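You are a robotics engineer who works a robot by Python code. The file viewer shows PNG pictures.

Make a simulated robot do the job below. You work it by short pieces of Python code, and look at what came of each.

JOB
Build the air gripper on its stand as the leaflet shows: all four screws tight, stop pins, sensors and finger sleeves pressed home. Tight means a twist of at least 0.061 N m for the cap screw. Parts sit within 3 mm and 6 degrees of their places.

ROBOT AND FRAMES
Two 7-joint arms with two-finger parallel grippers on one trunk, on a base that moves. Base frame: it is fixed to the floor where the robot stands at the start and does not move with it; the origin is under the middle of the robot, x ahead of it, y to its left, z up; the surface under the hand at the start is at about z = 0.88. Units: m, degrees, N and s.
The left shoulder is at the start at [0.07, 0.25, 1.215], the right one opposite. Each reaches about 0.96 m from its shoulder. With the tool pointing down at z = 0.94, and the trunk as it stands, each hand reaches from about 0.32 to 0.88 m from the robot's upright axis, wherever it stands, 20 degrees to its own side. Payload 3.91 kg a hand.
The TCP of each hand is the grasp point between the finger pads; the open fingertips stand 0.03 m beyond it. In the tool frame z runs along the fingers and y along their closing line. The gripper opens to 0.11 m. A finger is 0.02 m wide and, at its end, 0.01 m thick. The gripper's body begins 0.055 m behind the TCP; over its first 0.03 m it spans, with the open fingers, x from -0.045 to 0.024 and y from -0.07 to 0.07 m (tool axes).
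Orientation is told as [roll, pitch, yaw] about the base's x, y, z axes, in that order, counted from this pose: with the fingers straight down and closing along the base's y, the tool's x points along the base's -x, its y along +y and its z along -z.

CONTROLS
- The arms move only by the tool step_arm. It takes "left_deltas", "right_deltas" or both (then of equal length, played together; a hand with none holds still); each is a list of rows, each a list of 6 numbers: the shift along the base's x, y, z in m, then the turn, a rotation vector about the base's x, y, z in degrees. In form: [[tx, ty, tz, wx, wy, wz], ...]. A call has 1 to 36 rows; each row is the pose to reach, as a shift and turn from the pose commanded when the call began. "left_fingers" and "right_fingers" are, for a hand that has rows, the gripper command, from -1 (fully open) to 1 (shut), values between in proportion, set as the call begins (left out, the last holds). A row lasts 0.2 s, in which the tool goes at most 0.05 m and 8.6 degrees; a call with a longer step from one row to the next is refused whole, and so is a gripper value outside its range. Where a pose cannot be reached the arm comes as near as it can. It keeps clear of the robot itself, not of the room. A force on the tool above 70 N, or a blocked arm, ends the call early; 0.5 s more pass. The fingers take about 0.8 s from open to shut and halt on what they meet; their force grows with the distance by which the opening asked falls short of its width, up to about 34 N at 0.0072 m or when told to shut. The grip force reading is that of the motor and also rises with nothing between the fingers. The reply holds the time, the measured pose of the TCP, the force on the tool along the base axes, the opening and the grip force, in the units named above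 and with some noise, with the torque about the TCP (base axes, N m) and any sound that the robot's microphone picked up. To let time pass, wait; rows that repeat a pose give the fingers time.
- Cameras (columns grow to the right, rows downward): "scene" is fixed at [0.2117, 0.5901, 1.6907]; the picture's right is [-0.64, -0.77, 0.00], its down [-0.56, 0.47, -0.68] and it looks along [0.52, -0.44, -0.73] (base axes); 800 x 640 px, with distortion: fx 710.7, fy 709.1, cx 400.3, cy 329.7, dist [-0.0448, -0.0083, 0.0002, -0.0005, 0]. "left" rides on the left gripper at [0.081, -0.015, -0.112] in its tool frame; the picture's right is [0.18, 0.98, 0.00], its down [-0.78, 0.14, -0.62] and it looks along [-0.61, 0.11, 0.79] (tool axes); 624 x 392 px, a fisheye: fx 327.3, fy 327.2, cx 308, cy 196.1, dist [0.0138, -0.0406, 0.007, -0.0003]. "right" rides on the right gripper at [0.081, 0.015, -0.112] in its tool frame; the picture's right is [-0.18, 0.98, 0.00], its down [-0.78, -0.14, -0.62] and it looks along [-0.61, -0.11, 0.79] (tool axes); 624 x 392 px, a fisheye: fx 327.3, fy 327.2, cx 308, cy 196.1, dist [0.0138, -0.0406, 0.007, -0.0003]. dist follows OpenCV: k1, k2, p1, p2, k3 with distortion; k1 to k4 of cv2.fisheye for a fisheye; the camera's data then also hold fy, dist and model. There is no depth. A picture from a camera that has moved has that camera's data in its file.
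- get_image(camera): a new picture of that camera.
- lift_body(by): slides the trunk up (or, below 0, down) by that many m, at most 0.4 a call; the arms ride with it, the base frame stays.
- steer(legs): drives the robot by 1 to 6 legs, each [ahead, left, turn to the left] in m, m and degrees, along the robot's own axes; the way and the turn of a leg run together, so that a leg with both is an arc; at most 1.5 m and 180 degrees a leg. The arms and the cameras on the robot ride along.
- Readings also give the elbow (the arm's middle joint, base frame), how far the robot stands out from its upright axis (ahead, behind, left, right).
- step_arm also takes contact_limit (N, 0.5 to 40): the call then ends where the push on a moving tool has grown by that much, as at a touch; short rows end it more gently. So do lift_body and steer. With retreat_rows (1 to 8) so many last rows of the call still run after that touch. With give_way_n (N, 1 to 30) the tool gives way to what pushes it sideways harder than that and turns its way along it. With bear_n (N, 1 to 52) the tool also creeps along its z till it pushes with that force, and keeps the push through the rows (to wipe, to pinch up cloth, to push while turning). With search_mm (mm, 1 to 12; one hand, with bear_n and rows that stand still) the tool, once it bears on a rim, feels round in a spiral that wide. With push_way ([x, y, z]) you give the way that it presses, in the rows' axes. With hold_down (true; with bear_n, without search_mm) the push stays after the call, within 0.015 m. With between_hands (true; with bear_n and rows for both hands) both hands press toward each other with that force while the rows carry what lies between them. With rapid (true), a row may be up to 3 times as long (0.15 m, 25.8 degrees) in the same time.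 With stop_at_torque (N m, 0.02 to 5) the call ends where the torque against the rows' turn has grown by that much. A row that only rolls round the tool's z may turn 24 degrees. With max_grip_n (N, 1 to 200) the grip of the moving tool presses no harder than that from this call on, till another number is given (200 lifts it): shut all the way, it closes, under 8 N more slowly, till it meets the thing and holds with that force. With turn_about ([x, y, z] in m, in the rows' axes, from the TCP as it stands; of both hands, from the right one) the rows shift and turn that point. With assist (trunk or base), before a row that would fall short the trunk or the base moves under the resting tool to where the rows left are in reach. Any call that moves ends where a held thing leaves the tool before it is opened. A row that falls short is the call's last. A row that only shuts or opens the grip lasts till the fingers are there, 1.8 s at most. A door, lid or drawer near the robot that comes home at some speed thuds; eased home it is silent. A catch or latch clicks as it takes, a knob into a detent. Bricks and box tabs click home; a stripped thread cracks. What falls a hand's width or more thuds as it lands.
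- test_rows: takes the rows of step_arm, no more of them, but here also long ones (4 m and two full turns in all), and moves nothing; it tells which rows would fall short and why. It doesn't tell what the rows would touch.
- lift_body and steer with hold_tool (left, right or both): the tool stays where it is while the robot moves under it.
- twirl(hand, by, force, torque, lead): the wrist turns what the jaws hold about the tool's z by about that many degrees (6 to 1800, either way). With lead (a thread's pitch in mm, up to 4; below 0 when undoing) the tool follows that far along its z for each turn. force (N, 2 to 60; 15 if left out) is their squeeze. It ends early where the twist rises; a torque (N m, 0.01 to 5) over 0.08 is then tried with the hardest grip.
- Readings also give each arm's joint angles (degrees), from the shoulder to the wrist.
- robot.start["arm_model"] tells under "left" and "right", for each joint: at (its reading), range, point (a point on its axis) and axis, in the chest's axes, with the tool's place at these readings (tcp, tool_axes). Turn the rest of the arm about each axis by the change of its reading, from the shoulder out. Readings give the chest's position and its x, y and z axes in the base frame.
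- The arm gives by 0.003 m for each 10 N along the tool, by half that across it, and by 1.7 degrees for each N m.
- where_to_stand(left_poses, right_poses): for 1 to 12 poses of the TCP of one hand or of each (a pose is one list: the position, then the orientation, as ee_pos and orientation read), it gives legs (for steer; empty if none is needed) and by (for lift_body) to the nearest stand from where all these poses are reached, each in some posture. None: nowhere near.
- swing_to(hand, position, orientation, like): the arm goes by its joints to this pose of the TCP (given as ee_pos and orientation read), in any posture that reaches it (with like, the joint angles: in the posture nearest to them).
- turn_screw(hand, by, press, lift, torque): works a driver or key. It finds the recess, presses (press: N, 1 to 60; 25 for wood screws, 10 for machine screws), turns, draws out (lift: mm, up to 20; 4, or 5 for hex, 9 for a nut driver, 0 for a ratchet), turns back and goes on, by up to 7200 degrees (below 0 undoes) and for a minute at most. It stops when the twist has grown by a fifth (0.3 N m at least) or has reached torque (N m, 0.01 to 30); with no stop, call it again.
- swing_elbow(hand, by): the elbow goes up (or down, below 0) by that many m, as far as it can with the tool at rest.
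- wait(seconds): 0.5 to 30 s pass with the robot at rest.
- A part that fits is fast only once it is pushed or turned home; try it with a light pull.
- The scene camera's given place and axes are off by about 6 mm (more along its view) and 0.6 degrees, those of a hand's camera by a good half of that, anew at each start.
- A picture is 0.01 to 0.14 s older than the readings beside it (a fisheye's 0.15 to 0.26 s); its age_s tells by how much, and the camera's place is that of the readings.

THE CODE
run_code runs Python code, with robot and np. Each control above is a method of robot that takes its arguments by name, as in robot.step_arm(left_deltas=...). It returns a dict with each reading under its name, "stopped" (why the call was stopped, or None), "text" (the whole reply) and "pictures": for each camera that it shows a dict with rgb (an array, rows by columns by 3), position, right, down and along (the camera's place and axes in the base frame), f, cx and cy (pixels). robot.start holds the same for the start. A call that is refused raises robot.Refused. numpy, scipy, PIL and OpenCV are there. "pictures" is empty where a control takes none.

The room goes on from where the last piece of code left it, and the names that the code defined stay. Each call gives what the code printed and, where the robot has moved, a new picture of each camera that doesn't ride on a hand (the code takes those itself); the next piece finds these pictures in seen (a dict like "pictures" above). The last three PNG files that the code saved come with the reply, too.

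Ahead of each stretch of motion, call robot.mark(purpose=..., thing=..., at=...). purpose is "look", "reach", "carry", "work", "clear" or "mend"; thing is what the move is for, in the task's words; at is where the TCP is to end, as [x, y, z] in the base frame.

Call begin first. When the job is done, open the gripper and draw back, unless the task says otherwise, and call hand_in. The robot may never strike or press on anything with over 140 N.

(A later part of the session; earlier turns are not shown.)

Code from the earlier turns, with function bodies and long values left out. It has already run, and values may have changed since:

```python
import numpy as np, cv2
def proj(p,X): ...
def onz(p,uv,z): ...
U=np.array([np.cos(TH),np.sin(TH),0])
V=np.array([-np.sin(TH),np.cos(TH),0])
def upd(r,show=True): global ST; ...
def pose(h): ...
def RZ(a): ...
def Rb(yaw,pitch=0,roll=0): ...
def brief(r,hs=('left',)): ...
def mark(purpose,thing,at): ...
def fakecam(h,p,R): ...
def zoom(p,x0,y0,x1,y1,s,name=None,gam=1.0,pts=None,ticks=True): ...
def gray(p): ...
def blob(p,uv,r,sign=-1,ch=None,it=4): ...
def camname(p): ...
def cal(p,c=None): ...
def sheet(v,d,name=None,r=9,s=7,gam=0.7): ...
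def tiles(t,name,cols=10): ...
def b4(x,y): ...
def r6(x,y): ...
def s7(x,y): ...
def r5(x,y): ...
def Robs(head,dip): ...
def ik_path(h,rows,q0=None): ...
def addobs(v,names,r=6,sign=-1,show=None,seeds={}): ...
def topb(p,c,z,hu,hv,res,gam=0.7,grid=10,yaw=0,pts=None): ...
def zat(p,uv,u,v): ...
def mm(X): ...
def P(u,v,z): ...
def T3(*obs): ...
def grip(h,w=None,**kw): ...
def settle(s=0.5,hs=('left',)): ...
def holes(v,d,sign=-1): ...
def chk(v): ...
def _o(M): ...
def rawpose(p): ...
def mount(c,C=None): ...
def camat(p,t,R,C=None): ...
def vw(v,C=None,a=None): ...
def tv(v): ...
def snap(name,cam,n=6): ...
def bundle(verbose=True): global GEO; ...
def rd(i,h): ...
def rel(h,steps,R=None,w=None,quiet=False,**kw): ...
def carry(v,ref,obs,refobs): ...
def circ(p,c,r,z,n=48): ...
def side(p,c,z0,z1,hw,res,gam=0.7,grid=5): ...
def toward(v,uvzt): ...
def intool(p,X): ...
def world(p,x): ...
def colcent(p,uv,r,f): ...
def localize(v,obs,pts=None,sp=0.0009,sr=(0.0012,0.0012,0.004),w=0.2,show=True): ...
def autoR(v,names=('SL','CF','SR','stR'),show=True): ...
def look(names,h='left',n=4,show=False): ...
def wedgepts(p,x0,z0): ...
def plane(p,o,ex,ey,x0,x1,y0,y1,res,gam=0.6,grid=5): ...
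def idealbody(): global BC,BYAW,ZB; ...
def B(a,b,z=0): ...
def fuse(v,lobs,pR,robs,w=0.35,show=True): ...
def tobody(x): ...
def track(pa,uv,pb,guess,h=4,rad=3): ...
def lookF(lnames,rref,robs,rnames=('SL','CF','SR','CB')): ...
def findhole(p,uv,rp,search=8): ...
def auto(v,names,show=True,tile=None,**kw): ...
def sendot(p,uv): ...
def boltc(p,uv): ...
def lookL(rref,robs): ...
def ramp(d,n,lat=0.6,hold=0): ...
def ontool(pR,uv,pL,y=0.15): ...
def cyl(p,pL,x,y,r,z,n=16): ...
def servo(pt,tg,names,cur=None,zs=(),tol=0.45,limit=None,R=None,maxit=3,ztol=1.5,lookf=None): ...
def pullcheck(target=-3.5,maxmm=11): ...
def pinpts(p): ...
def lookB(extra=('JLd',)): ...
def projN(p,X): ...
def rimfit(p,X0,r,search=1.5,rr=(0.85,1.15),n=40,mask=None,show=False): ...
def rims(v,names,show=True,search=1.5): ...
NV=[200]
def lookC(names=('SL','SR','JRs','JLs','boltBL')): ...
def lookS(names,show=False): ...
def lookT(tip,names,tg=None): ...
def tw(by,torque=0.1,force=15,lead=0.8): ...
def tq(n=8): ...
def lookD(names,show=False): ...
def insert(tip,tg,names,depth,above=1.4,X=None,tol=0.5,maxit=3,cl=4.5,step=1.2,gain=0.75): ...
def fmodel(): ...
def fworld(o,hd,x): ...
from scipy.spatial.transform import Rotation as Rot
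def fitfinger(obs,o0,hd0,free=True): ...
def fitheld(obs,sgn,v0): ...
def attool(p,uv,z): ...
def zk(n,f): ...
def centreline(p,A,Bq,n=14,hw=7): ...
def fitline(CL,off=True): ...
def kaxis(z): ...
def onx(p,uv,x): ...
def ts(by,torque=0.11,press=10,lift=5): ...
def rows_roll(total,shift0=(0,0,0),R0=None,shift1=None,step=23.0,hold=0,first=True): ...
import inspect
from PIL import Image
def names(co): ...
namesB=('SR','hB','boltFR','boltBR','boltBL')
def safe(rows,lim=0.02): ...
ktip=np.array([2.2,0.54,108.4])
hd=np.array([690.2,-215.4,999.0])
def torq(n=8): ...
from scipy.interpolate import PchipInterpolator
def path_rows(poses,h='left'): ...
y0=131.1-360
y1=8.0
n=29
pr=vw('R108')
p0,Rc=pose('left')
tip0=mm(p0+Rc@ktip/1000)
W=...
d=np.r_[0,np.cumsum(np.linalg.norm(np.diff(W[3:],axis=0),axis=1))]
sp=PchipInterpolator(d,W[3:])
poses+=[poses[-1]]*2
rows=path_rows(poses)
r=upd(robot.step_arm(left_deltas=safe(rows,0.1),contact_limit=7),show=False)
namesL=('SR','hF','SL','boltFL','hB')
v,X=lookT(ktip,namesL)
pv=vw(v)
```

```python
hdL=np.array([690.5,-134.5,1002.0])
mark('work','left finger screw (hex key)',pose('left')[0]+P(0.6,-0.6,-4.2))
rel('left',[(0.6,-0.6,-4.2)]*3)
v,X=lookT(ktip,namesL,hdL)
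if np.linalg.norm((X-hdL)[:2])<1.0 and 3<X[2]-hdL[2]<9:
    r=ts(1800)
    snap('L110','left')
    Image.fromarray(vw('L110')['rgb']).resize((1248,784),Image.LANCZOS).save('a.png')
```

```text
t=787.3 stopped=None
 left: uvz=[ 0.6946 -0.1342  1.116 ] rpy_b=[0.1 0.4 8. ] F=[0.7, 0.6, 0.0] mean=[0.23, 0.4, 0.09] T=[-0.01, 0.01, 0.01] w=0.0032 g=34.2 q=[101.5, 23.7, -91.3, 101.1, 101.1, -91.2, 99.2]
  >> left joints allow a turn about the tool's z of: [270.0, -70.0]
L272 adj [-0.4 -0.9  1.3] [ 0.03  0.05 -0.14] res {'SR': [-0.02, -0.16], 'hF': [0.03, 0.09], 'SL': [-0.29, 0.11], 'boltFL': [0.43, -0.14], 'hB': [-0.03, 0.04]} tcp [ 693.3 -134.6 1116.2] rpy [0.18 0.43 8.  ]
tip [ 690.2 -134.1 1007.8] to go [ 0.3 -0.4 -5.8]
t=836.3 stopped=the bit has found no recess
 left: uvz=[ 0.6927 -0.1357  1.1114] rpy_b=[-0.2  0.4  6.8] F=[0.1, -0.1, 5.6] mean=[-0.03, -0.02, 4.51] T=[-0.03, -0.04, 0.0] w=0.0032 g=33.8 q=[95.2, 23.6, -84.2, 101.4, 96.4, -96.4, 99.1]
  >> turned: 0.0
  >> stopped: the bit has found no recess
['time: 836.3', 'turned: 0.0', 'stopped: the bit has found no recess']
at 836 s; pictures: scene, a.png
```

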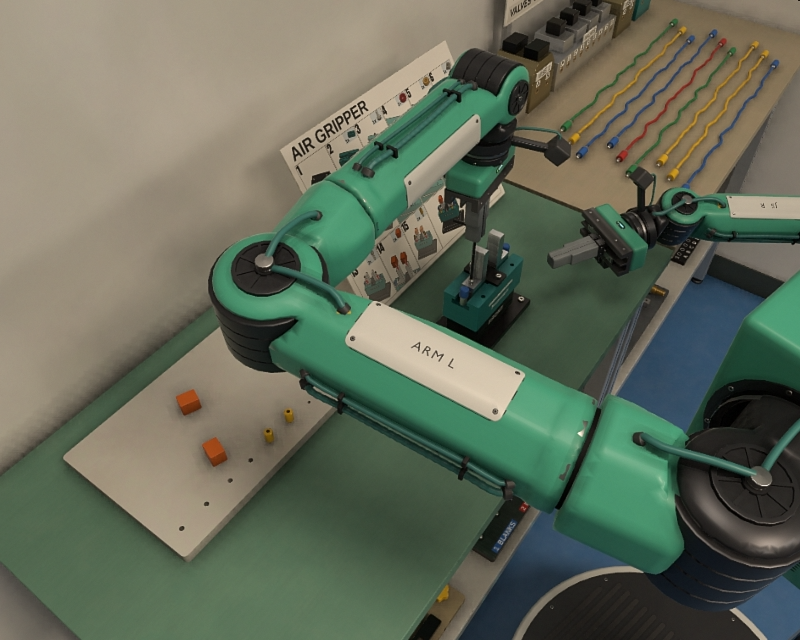

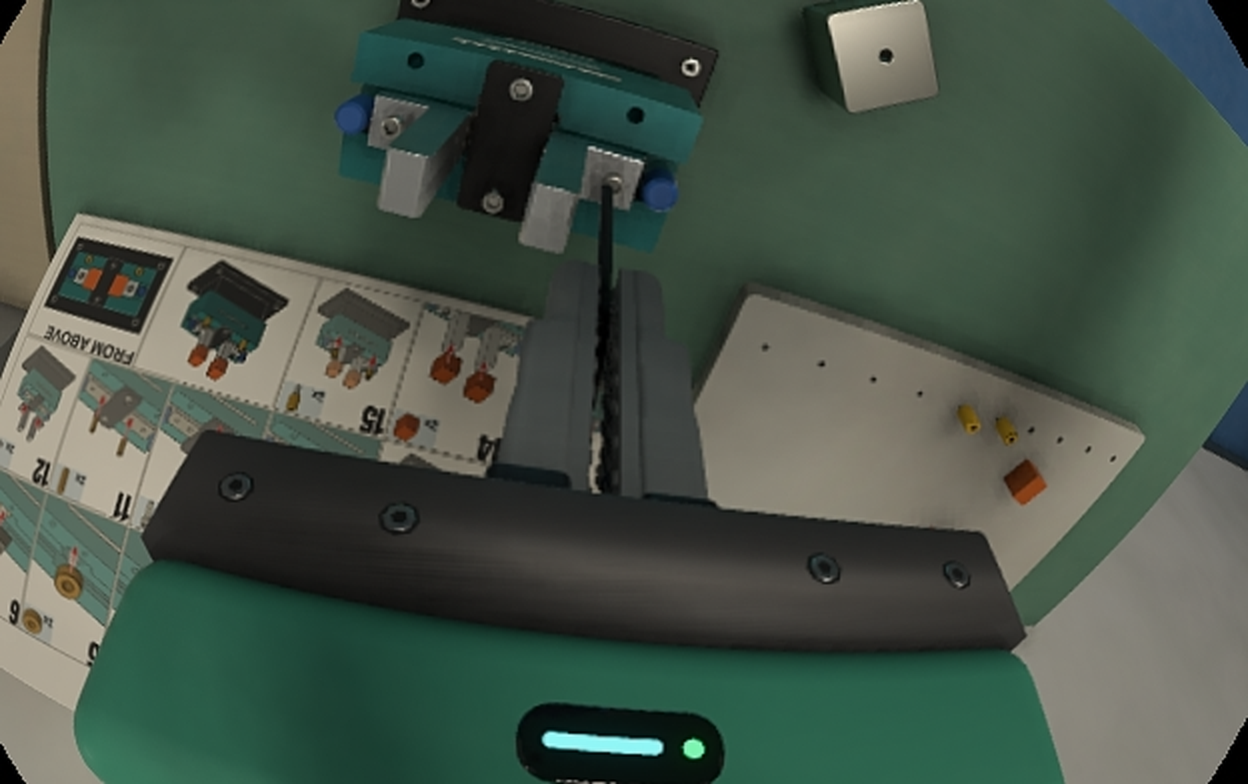

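```python
v,X=lookT(ktip,namesL,hdL); pv=vw(v)
zoom(pv,280,65,330,115,16,'b.png',gam=0.8,pts=[proj(pv,P(*hdL)),proj(pv,world(pv,ktip))])
tiles([zoom(vw(n_),280,70,330,210,6,None,gam=0.6) for n_ in ('L271','L272',v)],'c.png',3)
snap('R110','right',n=12)
autoR('R110',('SL','SR'))
pr=vw('R110')
zoom(pr,250,0,350,100,8,'a.png',gam=0.7,pts=[proj(pr,P(*hdL)),proj(pr,world(pv,ktip))])
```

```text
L273 adj [-0.  -0.1  1.4] [ 0.05  0.09 -0.15] res {'SR': [0.1, -0.17], 'hF': [-0.11, 0.26], 'SL': [-0.13, 0.24], 'boltFL': [0.51, -0.4], 'hB': [-0.1, -0.06]} tcp [ 692.1 -135.1 1111.2] rpy [-0.1   0.49  6.8 ]
tip [ 688.9 -135.2 1002.8] to go [ 1.6  0.7 -0.8]
R110 adj [-0.4 -0.7 -1.8] [ 0.    0.01 -0.04] res {'SL': [0.04, -0.09], 'SR': [-0.03, 0.12]} tcp [ 606.4 -274.8  991.1] rpy [  -0.38   84.08 -123.17]
at 836 s; pictures: b.png, c.png, a.png
```

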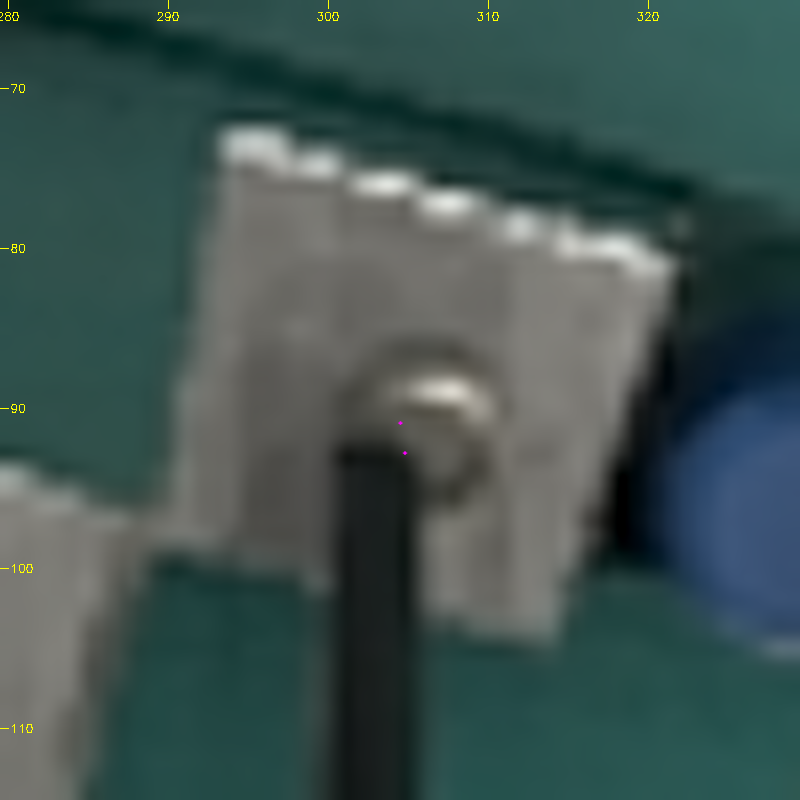

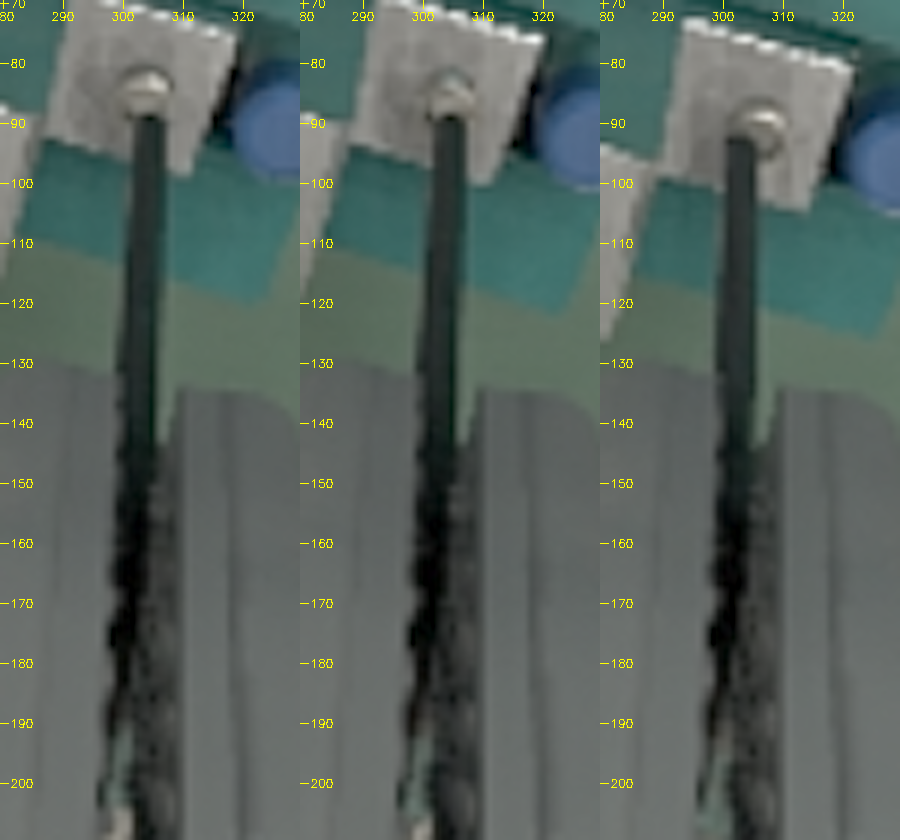

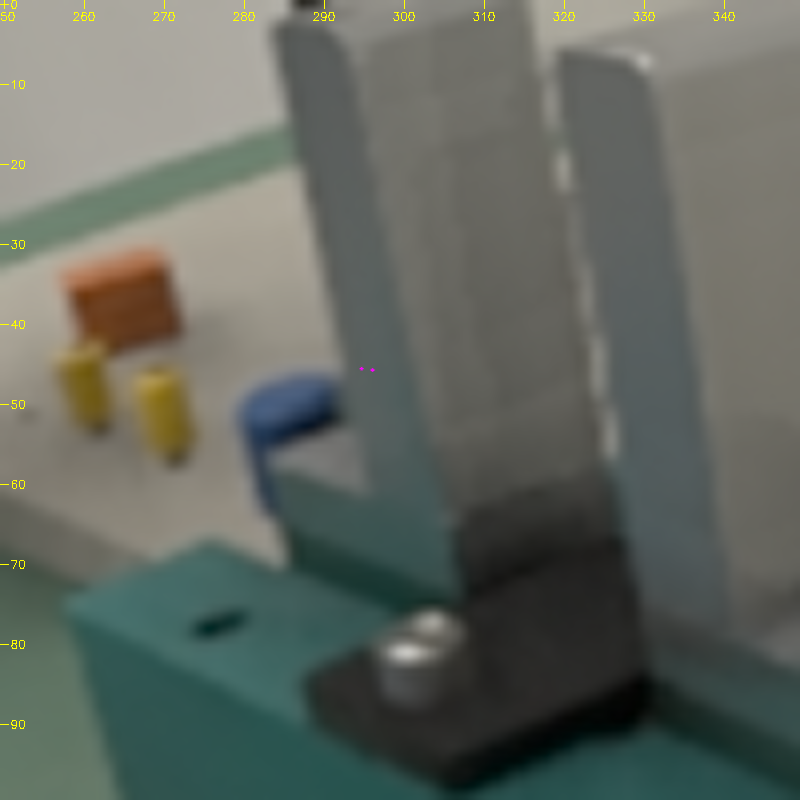

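```python
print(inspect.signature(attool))
kt=attool(pv,(303.1,94.7),108.4); print(kt)
ktip=np.array(kt,float)
Xt=mm(world(pv,ktip)); print(Xt)
Xh=mm(onz(pv,(305.6,92.0),Xt[2]/1000)); print(Xh)
hdL=np.array([Xh[0],Xh[1],Xt[2]])
```

```text
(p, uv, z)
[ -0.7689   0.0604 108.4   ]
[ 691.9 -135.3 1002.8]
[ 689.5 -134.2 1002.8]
at 836 s; pictures: none, as the robot has not moved
```

```python
mark('mend','left finger screw (hex key)',pose('left')[0]+P(-1.8,0.9,4))
rel('left',[(0,0,3.5),(-1.8,0.9,6.0),(-1.8,0.9,6.0),(-1.8,0.9,6.0)])
NV[0]+=1; v='L%d'%NV[0]; snap(v,'left',n=20); rims(v,namesL); pv=vw(v)
print(mm(world(pv,ktip)))
zoom(pv,290,75,320,105,28,'b.png',gam=0.8,pts=[proj(pv,P(*hdL)),proj(pv,world(pv,ktip))])
```

```text
t=837.2 stopped=None
 left: uvz=[ 0.6918 -0.1338  1.1136] rpy_b=[-0.1  0.5  6.9] F=[0.9, -0.1, 0.6] mean=[-0.02, 0.14, 0.18] T=[-0.01, 0.0, -0.01] w=0.0032 g=34.2 q=[95.5, 23.6, -84.0, 101.6, 96.8, -96.8, 99.4]
  >> left joints allow a turn about the tool's z of: [270.0, -70.0]
L274 adj [-0.5 -0.5  0.8] [ 0.04  0.08 -0.15] res {'SR': [0.09, -0.15], 'hF': [0.03, 0.31], 'SL': [-0.26, 0.06], 'boltFL': [0.55, -0.29], 'hB': [-0.17, -0.01]} tcp [ 690.1 -134.3 1114.3] rpy [-0.07  0.44  6.81]
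[ 690.1 -134.4 1005.9]
at 837 s; pictures: scene, b.png
```

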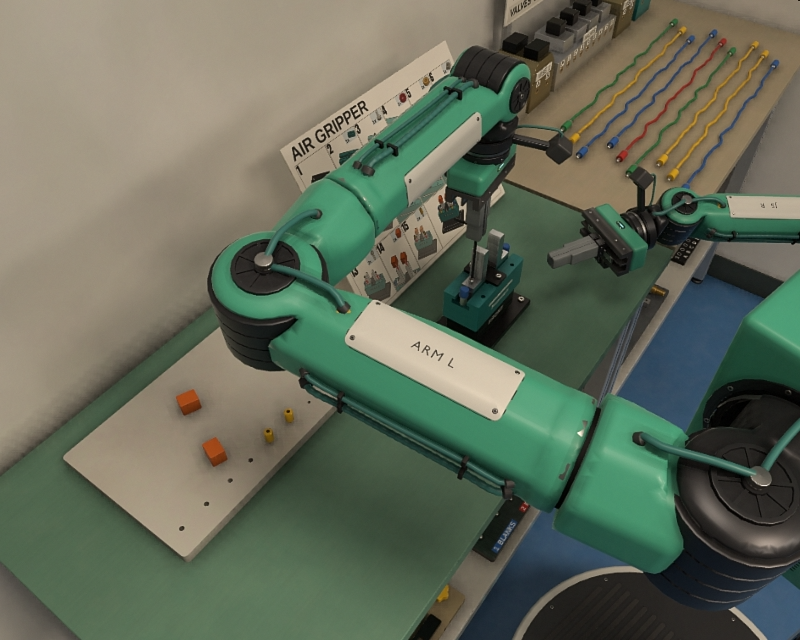

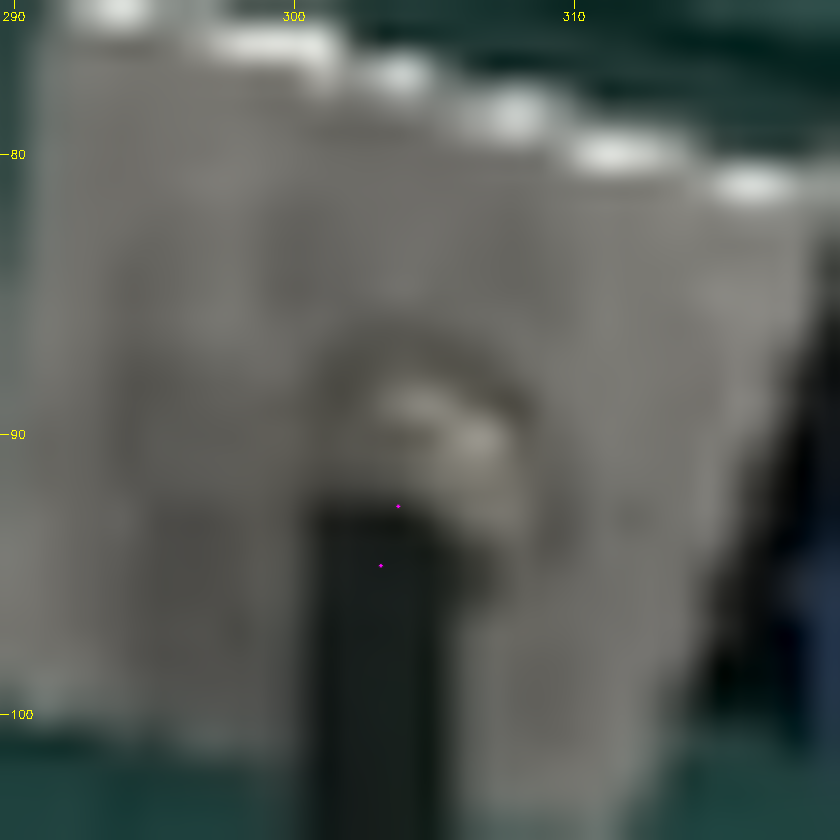

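```python
def stroke(total,step=8.0,lead=2,shift=(0,0,0),**kw):
    p0,Rc=pose('left'); tipw=p0+Rc@ktip/1000+P(*shift)
    n_=int(np.ceil(abs(total)/step)); ps=[]
    for i in [0]*lead+list(range(1,n_+1)):
        RR=RZ(total*i/n_)@Rc; ps.append((tipw-RR@ktip/1000,RR))
    rows=path_rows(ps)
    r=upd(robot.step_arm(left_deltas=safe(rows),**kw),show=False); brief(r); return r
print(np.round(RZ(90),2))
mark('work','left finger screw (hex key)',pose('left')[0]+P(-0.6,0.45,-3))
rel('left',[(-0.55,0.45,-2.0)]*3)
NV[0]+=1; v='L%d'%NV[0]; snap(v,'left',n=20); rims(v,namesL); pv=vw(v)
print(mm(world(pv,ktip)))
zoom(pv,290,75,320,105,28,'b.png',gam=0.8,pts=[proj(pv,P(*hdL)),proj(pv,world(pv,ktip))])
```

```text
[[ 0. -1.  0.]
 [ 1.  0.  0.]
 [ 0.  0.  1.]]
t=838.0 stopped=None
 left: uvz=[ 0.6893 -0.1335  1.112 ] rpy_b=[-0.1  0.5  6.9] F=[-0.7, -0.2, -0.5] mean=[-0.25, 0.26, -0.06] T=[0.02, -0.01, 0.03] w=0.0032 g=33.8 q=[95.3, 23.7, -84.1, 101.9, 96.6, -96.6, 99.5]
  >> left joints allow a turn about the tool's z of: [270.0, -70.0]
L275 adj [ 1.5 -0.7  1.2] [ 0.04  0.03 -0.22] res {'SR': [0.12, -0.13], 'hF': [0.09, 0.16], 'SL': [-0.35, 0.03], 'boltFL': [0.42, -0.15], 'hB': [-0.23, 0.09]} tcp [ 690.1 -134.1 1112.6] rpy [-0.    0.49  6.82]
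[ 690.  -134.1 1004.2]
at 838 s; pictures: scene, b.png
```

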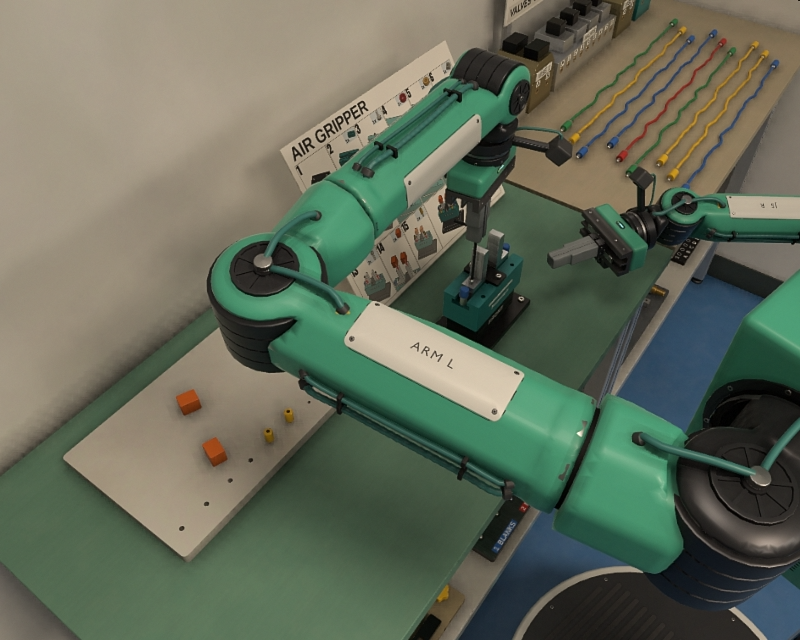

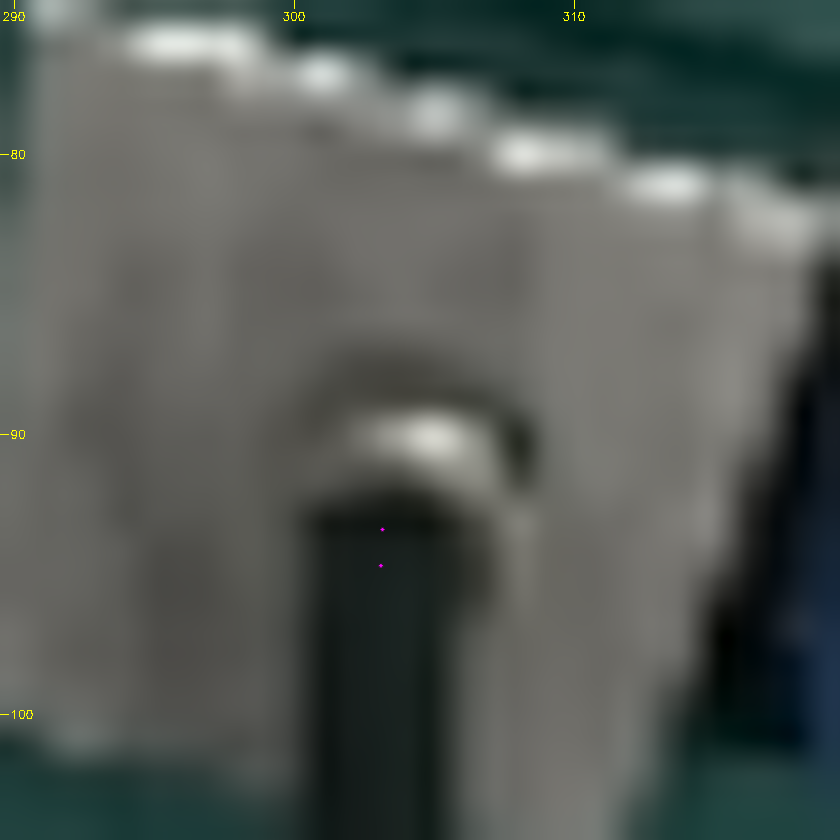

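```python
r=stroke(-250,step=8.0,lead=4,shift=(-0.1,0.4,-0.8),bear_n=4)
r=upd(robot.wait(seconds=0.5),show=False); brief(r)
NV[0]+=1; v='L%d'%NV[0]; snap(v,'left',n=16); pv=vw(v)
Image.fromarray(pv['rgb']).resize((1248,784),Image.LANCZOS).save('a.png')
zoom(pv,285,72,325,112,20,'b.png',gam=0.8)
```

```text
t=845.7 stopped=None
 left: uvz=[ 0.6891 -0.1335  1.1098] rpy_b=[ -0.3   0.1 116.9] F=[0.8, 0.6, 4.9] mean=None T=[-0.01, -0.02, 0.01] w=0.0032 g=33.8 q=[88.0, 22.5, -75.5, 102.3, 90.5, -103.7, -149.8]
  >> left joints allow a turn about the tool's z of: [20.0, -320.0]
t=846.2 stopped=None
 left: uvz=[ 0.6893 -0.1339  1.1098] rpy_b=[ -0.3  -0.1 116.6] F=[0.5, -0.4, 5.2] mean=[0.59, 0.27, 5.19] T=[0.0, -0.03, -0.02] w=0.0032 g=33.5 q=[88.0, 22.4, -75.6, 102.1, 90.6, -103.8, -150.0]
at 846 s; pictures: scene, a.png, b.png
```

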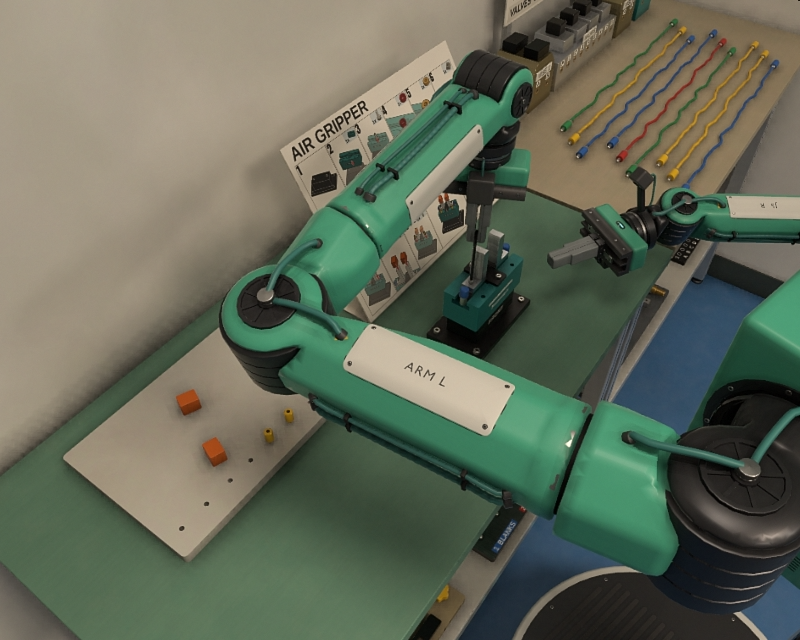

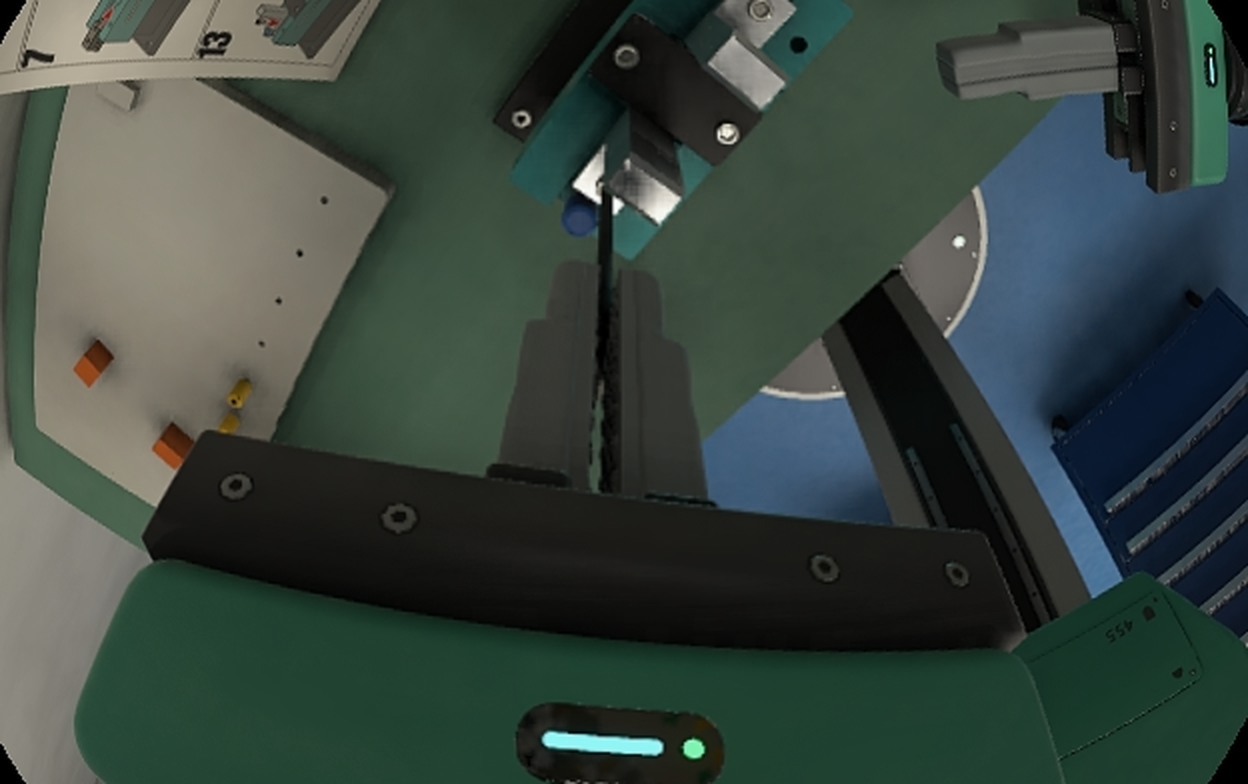

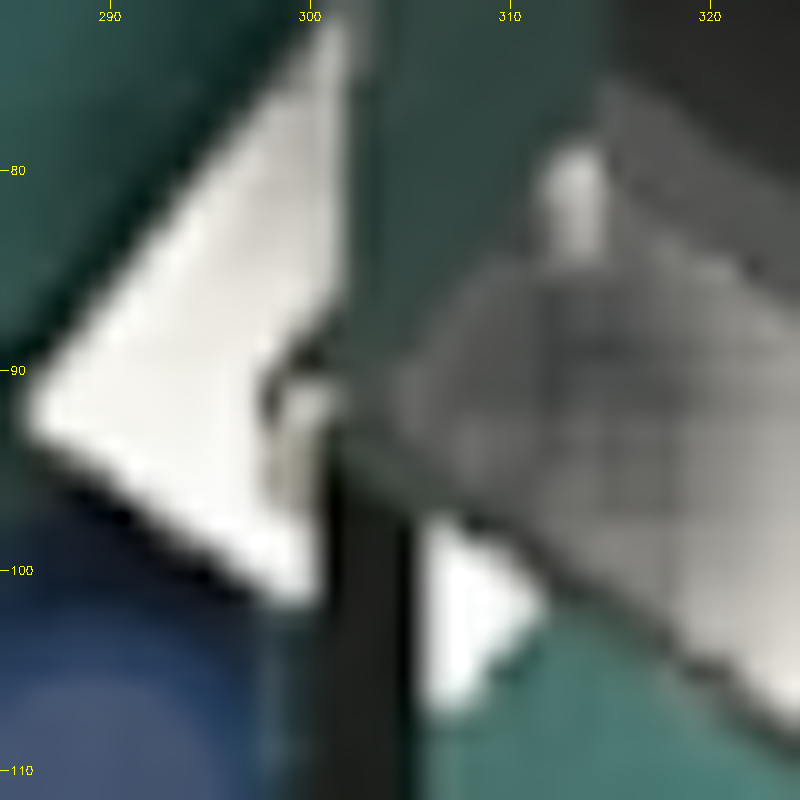

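```python
namesM=('SR','hF','hB','boltBL')
v,X=lookT(ktip,namesM,hdL); pv=vw(v)
zoom(pv,285,72,325,112,20,'b.png',gam=0.8,pts=[proj(pv,P(690.3,-134.2,1001)),proj(pv,world(pv,ktip))])
sc=snap('S111','scene',n=8)
ps=vw('S111'); uv=proj(ps,P(690.3,-134.2,1001)); print(uv)
zoom(ps,int(uv[0])-25,int(uv[1])-30,int(uv[0])+25,int(uv[1])+20,16,'a.png',gam=0.8)
```

```text
L277 adj [ 1.5 -0.6  0.6] [ 0.02 -0.02 -0.08] res {'SR': [0.14, 0.05], 'hF': [-0.1, -0.1], 'hB': [0.03, -0.04], 'boltBL': [-0.12, 0.09]} tcp [ 690.3 -134.3 1109. ] rpy [ -0.37   0.06 116.69]
tip [ 690.6 -133.4 1000.6] to go [-1.1 -0.8  2.2]
[471.1434 278.6827]
at 846 s; pictures: b.png, a.png
```

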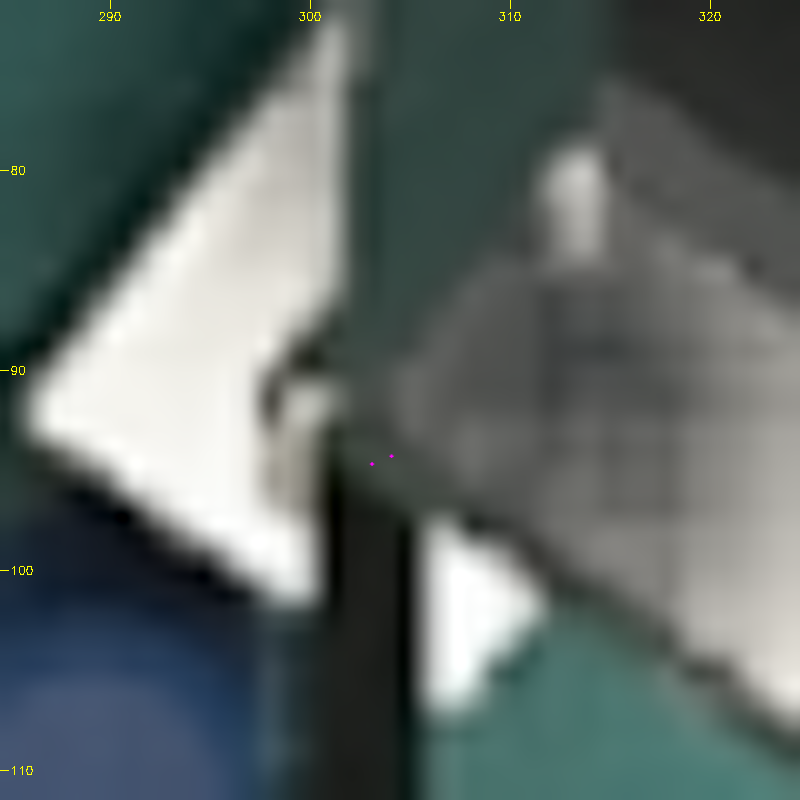

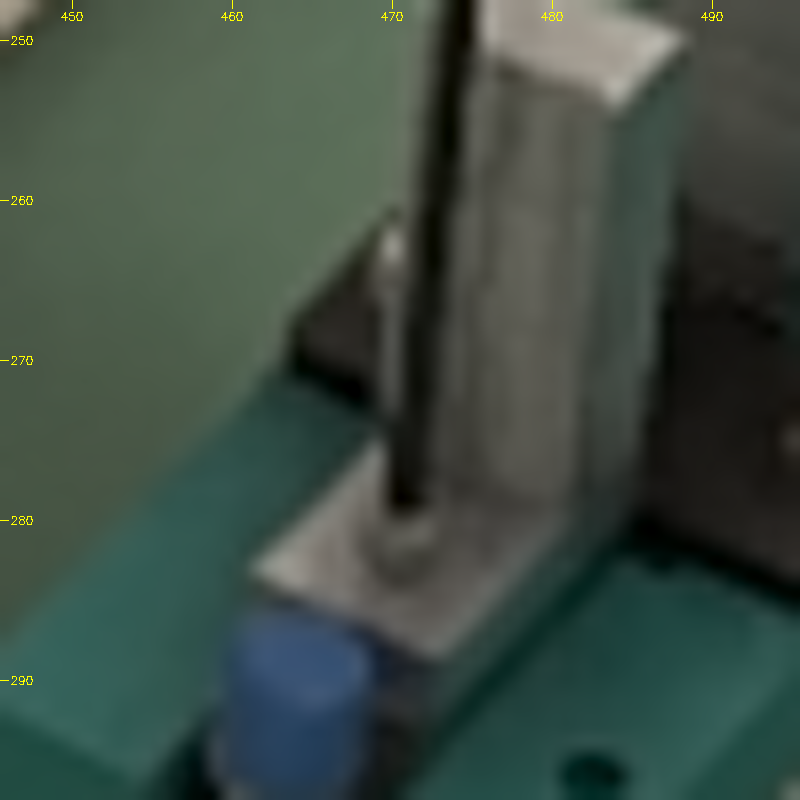

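```python
def back(total,lift=7.0,tg=None):
    # lift straight, pure roll back, then put the tip where it was
    p0,Rc=pose('left'); tipw=p0+Rc@ktip/1000
    ps=[(p0+P(0,0,lift*0.5),Rc),(p0+P(0,0,lift),Rc)]
    n_=int(np.ceil(total/22.)); zt=Rc[:,2]
    for i in range(1,n_+1):
        ps.append((p0+P(0,0,lift),Rot.from_rotvec(-zt*np.radians(total*i/n_)).as_matrix()@Rc))
    RR=ps[-1][1]; yw=np.degrees(np.arctan2(-RR[:,0]@V,-RR[:,0]@U)); RR=Rb(yw)
    sh_=np.zeros(3) if tg is None else P(*tg)
    ps+=[(tipw+sh_+P(0,0,lift-1.5)-RR@ktip/1000,RR)]*3
    r=upd(robot.step_arm(left_deltas=safe(path_rows(ps))),show=False); brief(r); return r
r=back(242,lift=7.5,tg=(-0.3,-0.7,0))
v,X=lookT(ktip,namesL,hdL); pv=vw(v)
zoom(pv,290,75,320,105,28,'b.png',gam=0.8,pts=[proj(pv,P(690.3,-134.2,z)) for z in (993.4,1000.6,1002.9)]+[proj(pv,world(pv,ktip))])
```

```text
t=849.5 stopped=None
 left: uvz=[ 0.6889 -0.1324  1.1135] rpy_b=[ 0.   0.4 -1.1] F=[0.7, 0.0, -0.4] mean=[0.18, -0.17, -0.53] T=[0.0, -0.03, 0.01] w=0.0032 g=33.6 q=[96.0, 23.8, -84.8, 102.0, 97.3, -96.2, 91.6]
  >> left joints allow a turn about the tool's z of: [260.0, -80.0]
L278 adj [ 0.7 -0.7  1.4] [ 0.04  0.04 -0.14] res {'SR': [0.11, -0.1], 'hF': [0.03, 0.09], 'SL': [-0.21, 0.15], 'boltFL': [0.33, -0.3], 'hB': [-0.19, 0.07]} tcp [ 689.3 -132.6 1114.1] rpy [ 0.07  0.56 -1.1 ]
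tip [ 689.  -132.4 1005.6] to go [ 0.5 -1.8 -2.8]
at 850 s; pictures: scene, b.png
```

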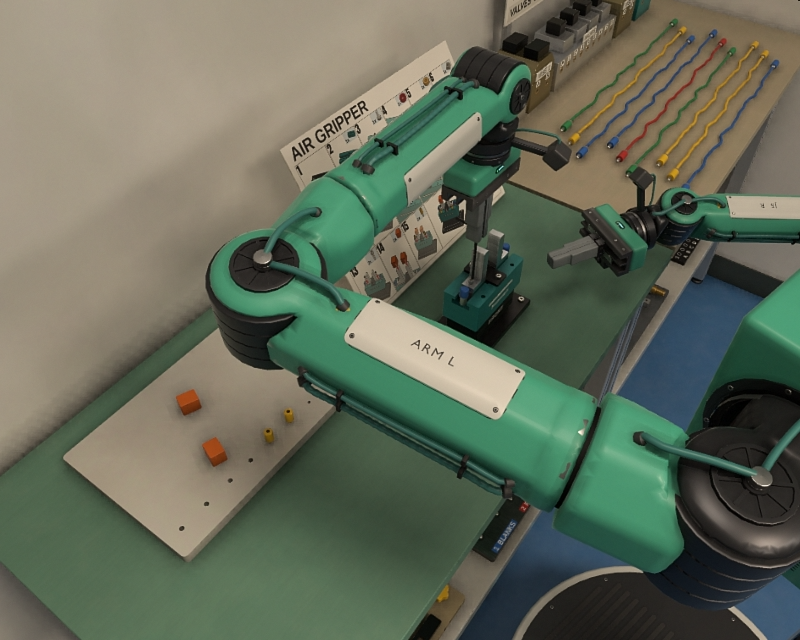

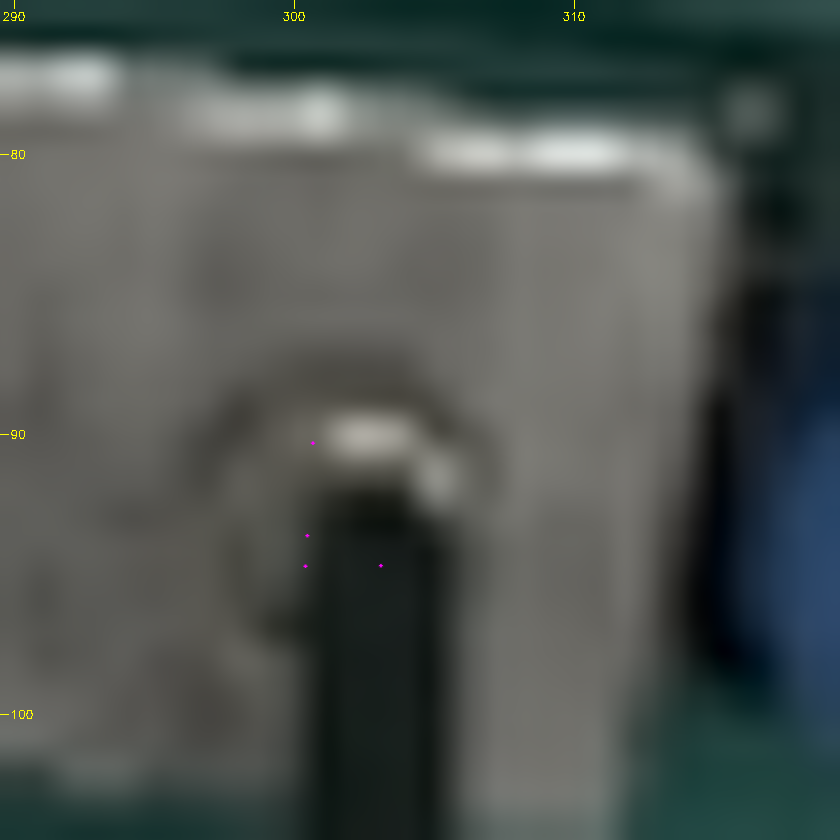

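```python
ktip=np.array(attool(pv,(303.1,94.7),109.4),float); print(ktip)
hdL=np.array([690.2,-133.2,1001.0])
rel('left',[(0.6,-0.85,-1.8)]*3)
v,X=lookT(ktip,namesL,hdL); pv=vw(v)
zoom(pv,290,75,320,105,28,'b.png',gam=0.8,pts=[proj(pv,P(*hdL)),proj(pv,world(pv,ktip))])
```

```text
[ -1.1461   0.1076 109.4   ]
t=850.2 stopped=None
 left: uvz=[ 0.6892 -0.1338  1.1123] rpy_b=[ 0.1  0.4 -1.1] F=[-0.3, -0.3, 0.6] mean=[0.01, -0.46, -0.39] T=[-0.02, 0.0, -0.02] w=0.0032 g=33.9 q=[95.9, 23.7, -84.9, 101.9, 97.2, -96.2, 91.4]
  >> left joints allow a turn about the tool's z of: [260.0, -80.0]
L279 adj [-0.3 -0.3  1.5] [ 0.04  0.05 -0.24] res {'SR': [0.06, -0.19], 'hF': [-0.03, 0.15], 'SL': [-0.12, 0.12], 'boltFL': [0.3, -0.22], 'hB': [-0.12, 0.06]} tcp [ 688.8 -133.3 1113.5] rpy [ 0.06  0.53 -1.21]
tip [ 688.9 -133.1 1004.1] to go [ 1.3 -0.1 -3.1]
at 850 s; pictures: scene, b.png
```

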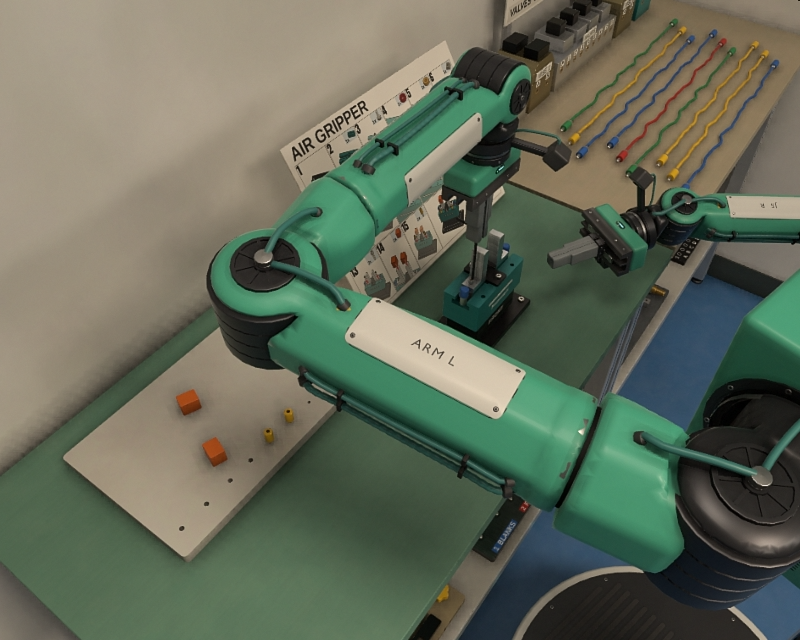

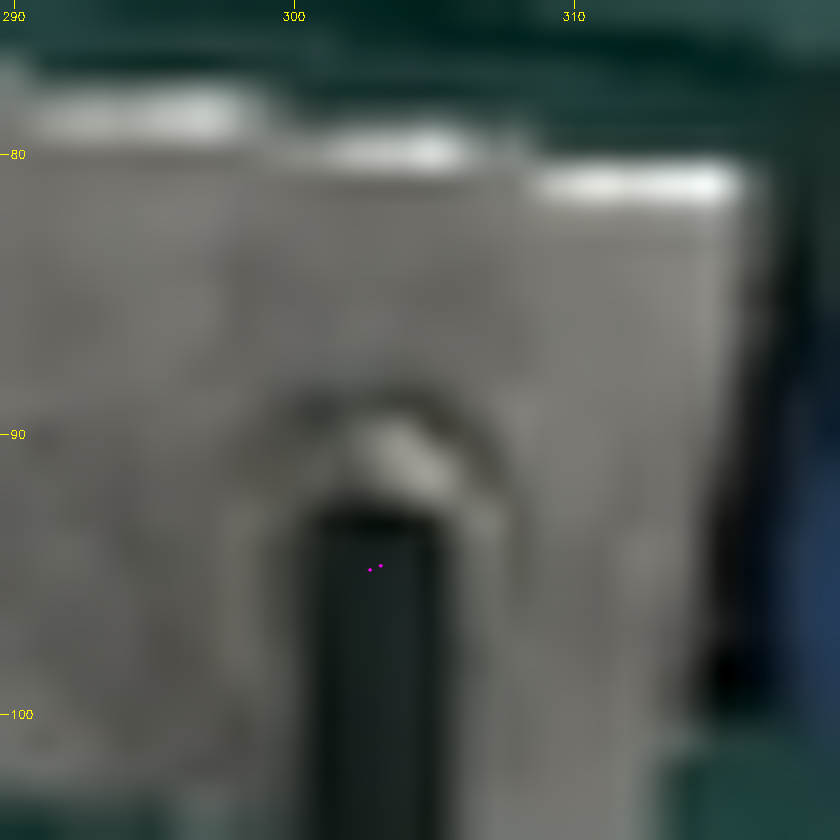

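```python
rel('left',[(1.15,-0.1,-1.8)]*3)
v,X=lookT(ktip,namesL,hdL)
d_=np.clip((hdL-X)[:2]*0.8,-0.8,0.8)
r=rel('left',[(d_[0],d_[1],-0.5)]*5,bear_n=4)
v,X=lookT(ktip,namesL,hdL); pv=vw(v)
zoom(pv,290,75,320,105,28,'b.png',gam=0.8,pts=[proj(pv,P(*hdL)),proj(pv,world(pv,ktip))])
```

```text
t=850.9 stopped=None
 left: uvz=[ 0.6903 -0.1337  1.1102] rpy_b=[ 0.1  0.5 -1.2] F=[-0.2, 0.0, 0.7] mean=[0.13, 0.22, -0.54] T=[0.05, -0.01, 0.0] w=0.0032 g=33.8 q=[95.7, 23.8, -85.0, 101.8, 97.0, -96.1, 91.3]
  >> left joints allow a turn about the tool's z of: [260.0, -80.0]
L280 adj [0.3 0.1 1. ] [ 0.05  0.07 -0.09] res {'SR': [0.1, -0.18], 'hF': [-0.04, 0.16], 'SL': [-0.27, 0.22], 'boltFL': [0.39, -0.4], 'hB': [-0.04, 0.05]} tcp [ 690.  -133.5 1110.8] rpy [ 0.12  0.52 -1.16]
tip [ 690.1 -133.1 1001.4] to go [ 0.1 -0.1 -0.4]
t=852.1 stopped=None
 left: uvz=[ 0.6907 -0.1342  1.1097] rpy_b=[ 0.1  0.5 -1.1] F=[-1.6, -0.1, 4.3] mean=[-0.38, 0.17, 4.86] T=[0.07, 0.1, 0.02] w=0.0032 g=34.1 q=[95.7, 23.6, -85.0, 101.5, 96.9, -96.1, 91.2]
  >> left joints allow a turn about the tool's z of: [260.0, -80.0]
L281 adj [-0.2 -0.5  1. ] [ 0.04  0.07 -0.06] res {'SR': [0.12, -0.16], 'hF': [0.04, 0.1], 'SL': [-0.32, 0.16], 'boltFL': [0.32, -0.51], 'hB': [-0.11, 0.14]} tcp [ 690.3 -133.9 1110.7] rpy [ 0.2   0.55 -1.18]
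tip [ 690.4 -133.4 1001.3] to go [-0.2  0.2 -0.3]
at 852 s; pictures: scene, b.png
```

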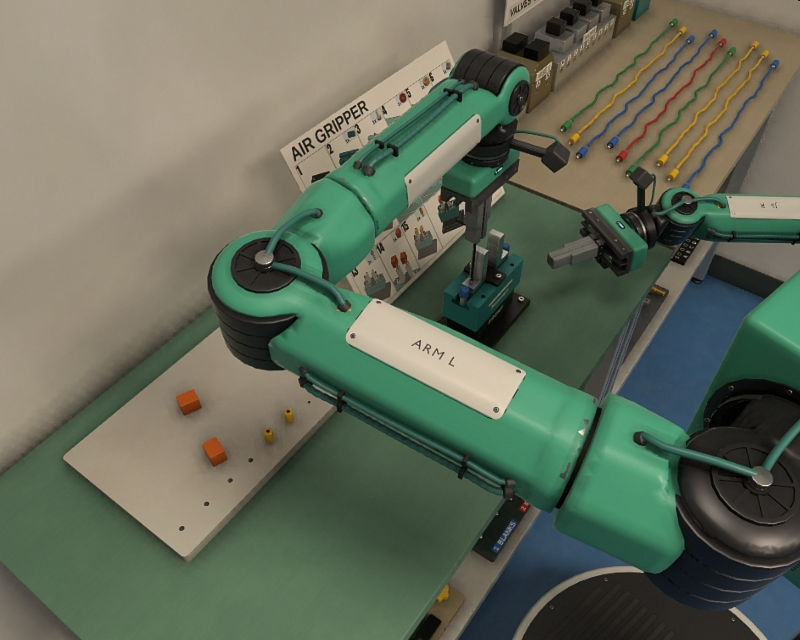

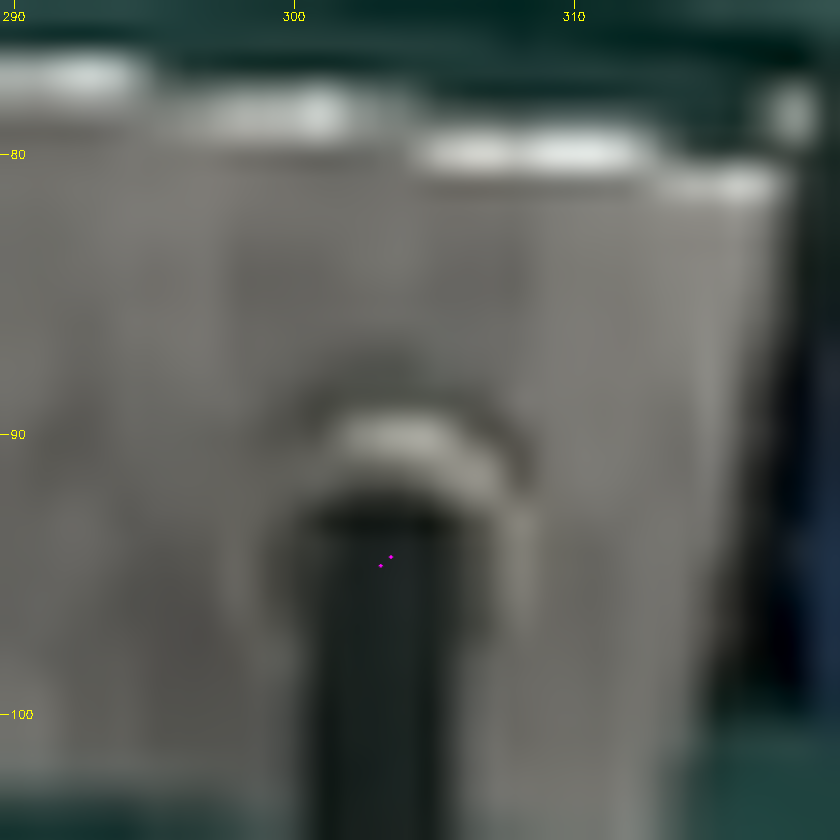

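```python
r=stroke(-242,step=8.0,lead=0,shift=(-0.2,0.2,0),bear_n=4,stop_at_torque=0.09)
r=upd(robot.wait(seconds=0.5),show=False); brief(r)
v,X=lookT(ktip,namesM,hdL); pv=vw(v)
tiles([zoom(vw(n_),285,72,325,112,16,None,gam=0.8) for n_ in ('L277',v)],'b.png',2)
```

```text
t=858.8 stopped=None
 left: uvz=[ 0.6909 -0.1335  1.1092] rpy_b=[  0.3   0.2 116.9] F=[-0.8, 0.1, 1.7] mean=None T=[0.03, 0.1, 0.01] w=0.0032 g=34.0 q=[88.2, 22.9, -76.0, 102.1, 91.2, -103.0, -150.1]
  >> left joints allow a turn about the tool's z of: [20.0, -320.0]
t=859.3 stopped=None
 left: uvz=[ 0.6909 -0.1336  1.1092] rpy_b=[  0.4   0.1 117. ] F=[-0.4, 1.1, 2.8] mean=[-0.44, 1.01, 2.04] T=[0.06, 0.03, -0.04] w=0.0032 g=33.7 q=[88.2, 22.8, -76.0, 102.1, 91.1, -103.0, -150.0]
L282 adj [ 1.4 -0.1  0.4] [ 0.05 -0.03 -0.25] res {'SR': [0.02, 0.14], 'hF': [-0.05, -0.06], 'hB': [0.12, -0.21], 'boltBL': [-0.19, 0.15]} tcp [ 691.5 -133.4 1108.8] rpy [  0.27   0.22 116.85]
tip [ 690.6 -133.1  999.4] to go [-0.4 -0.1  1.6]
at 859 s; pictures: scene, b.png
```

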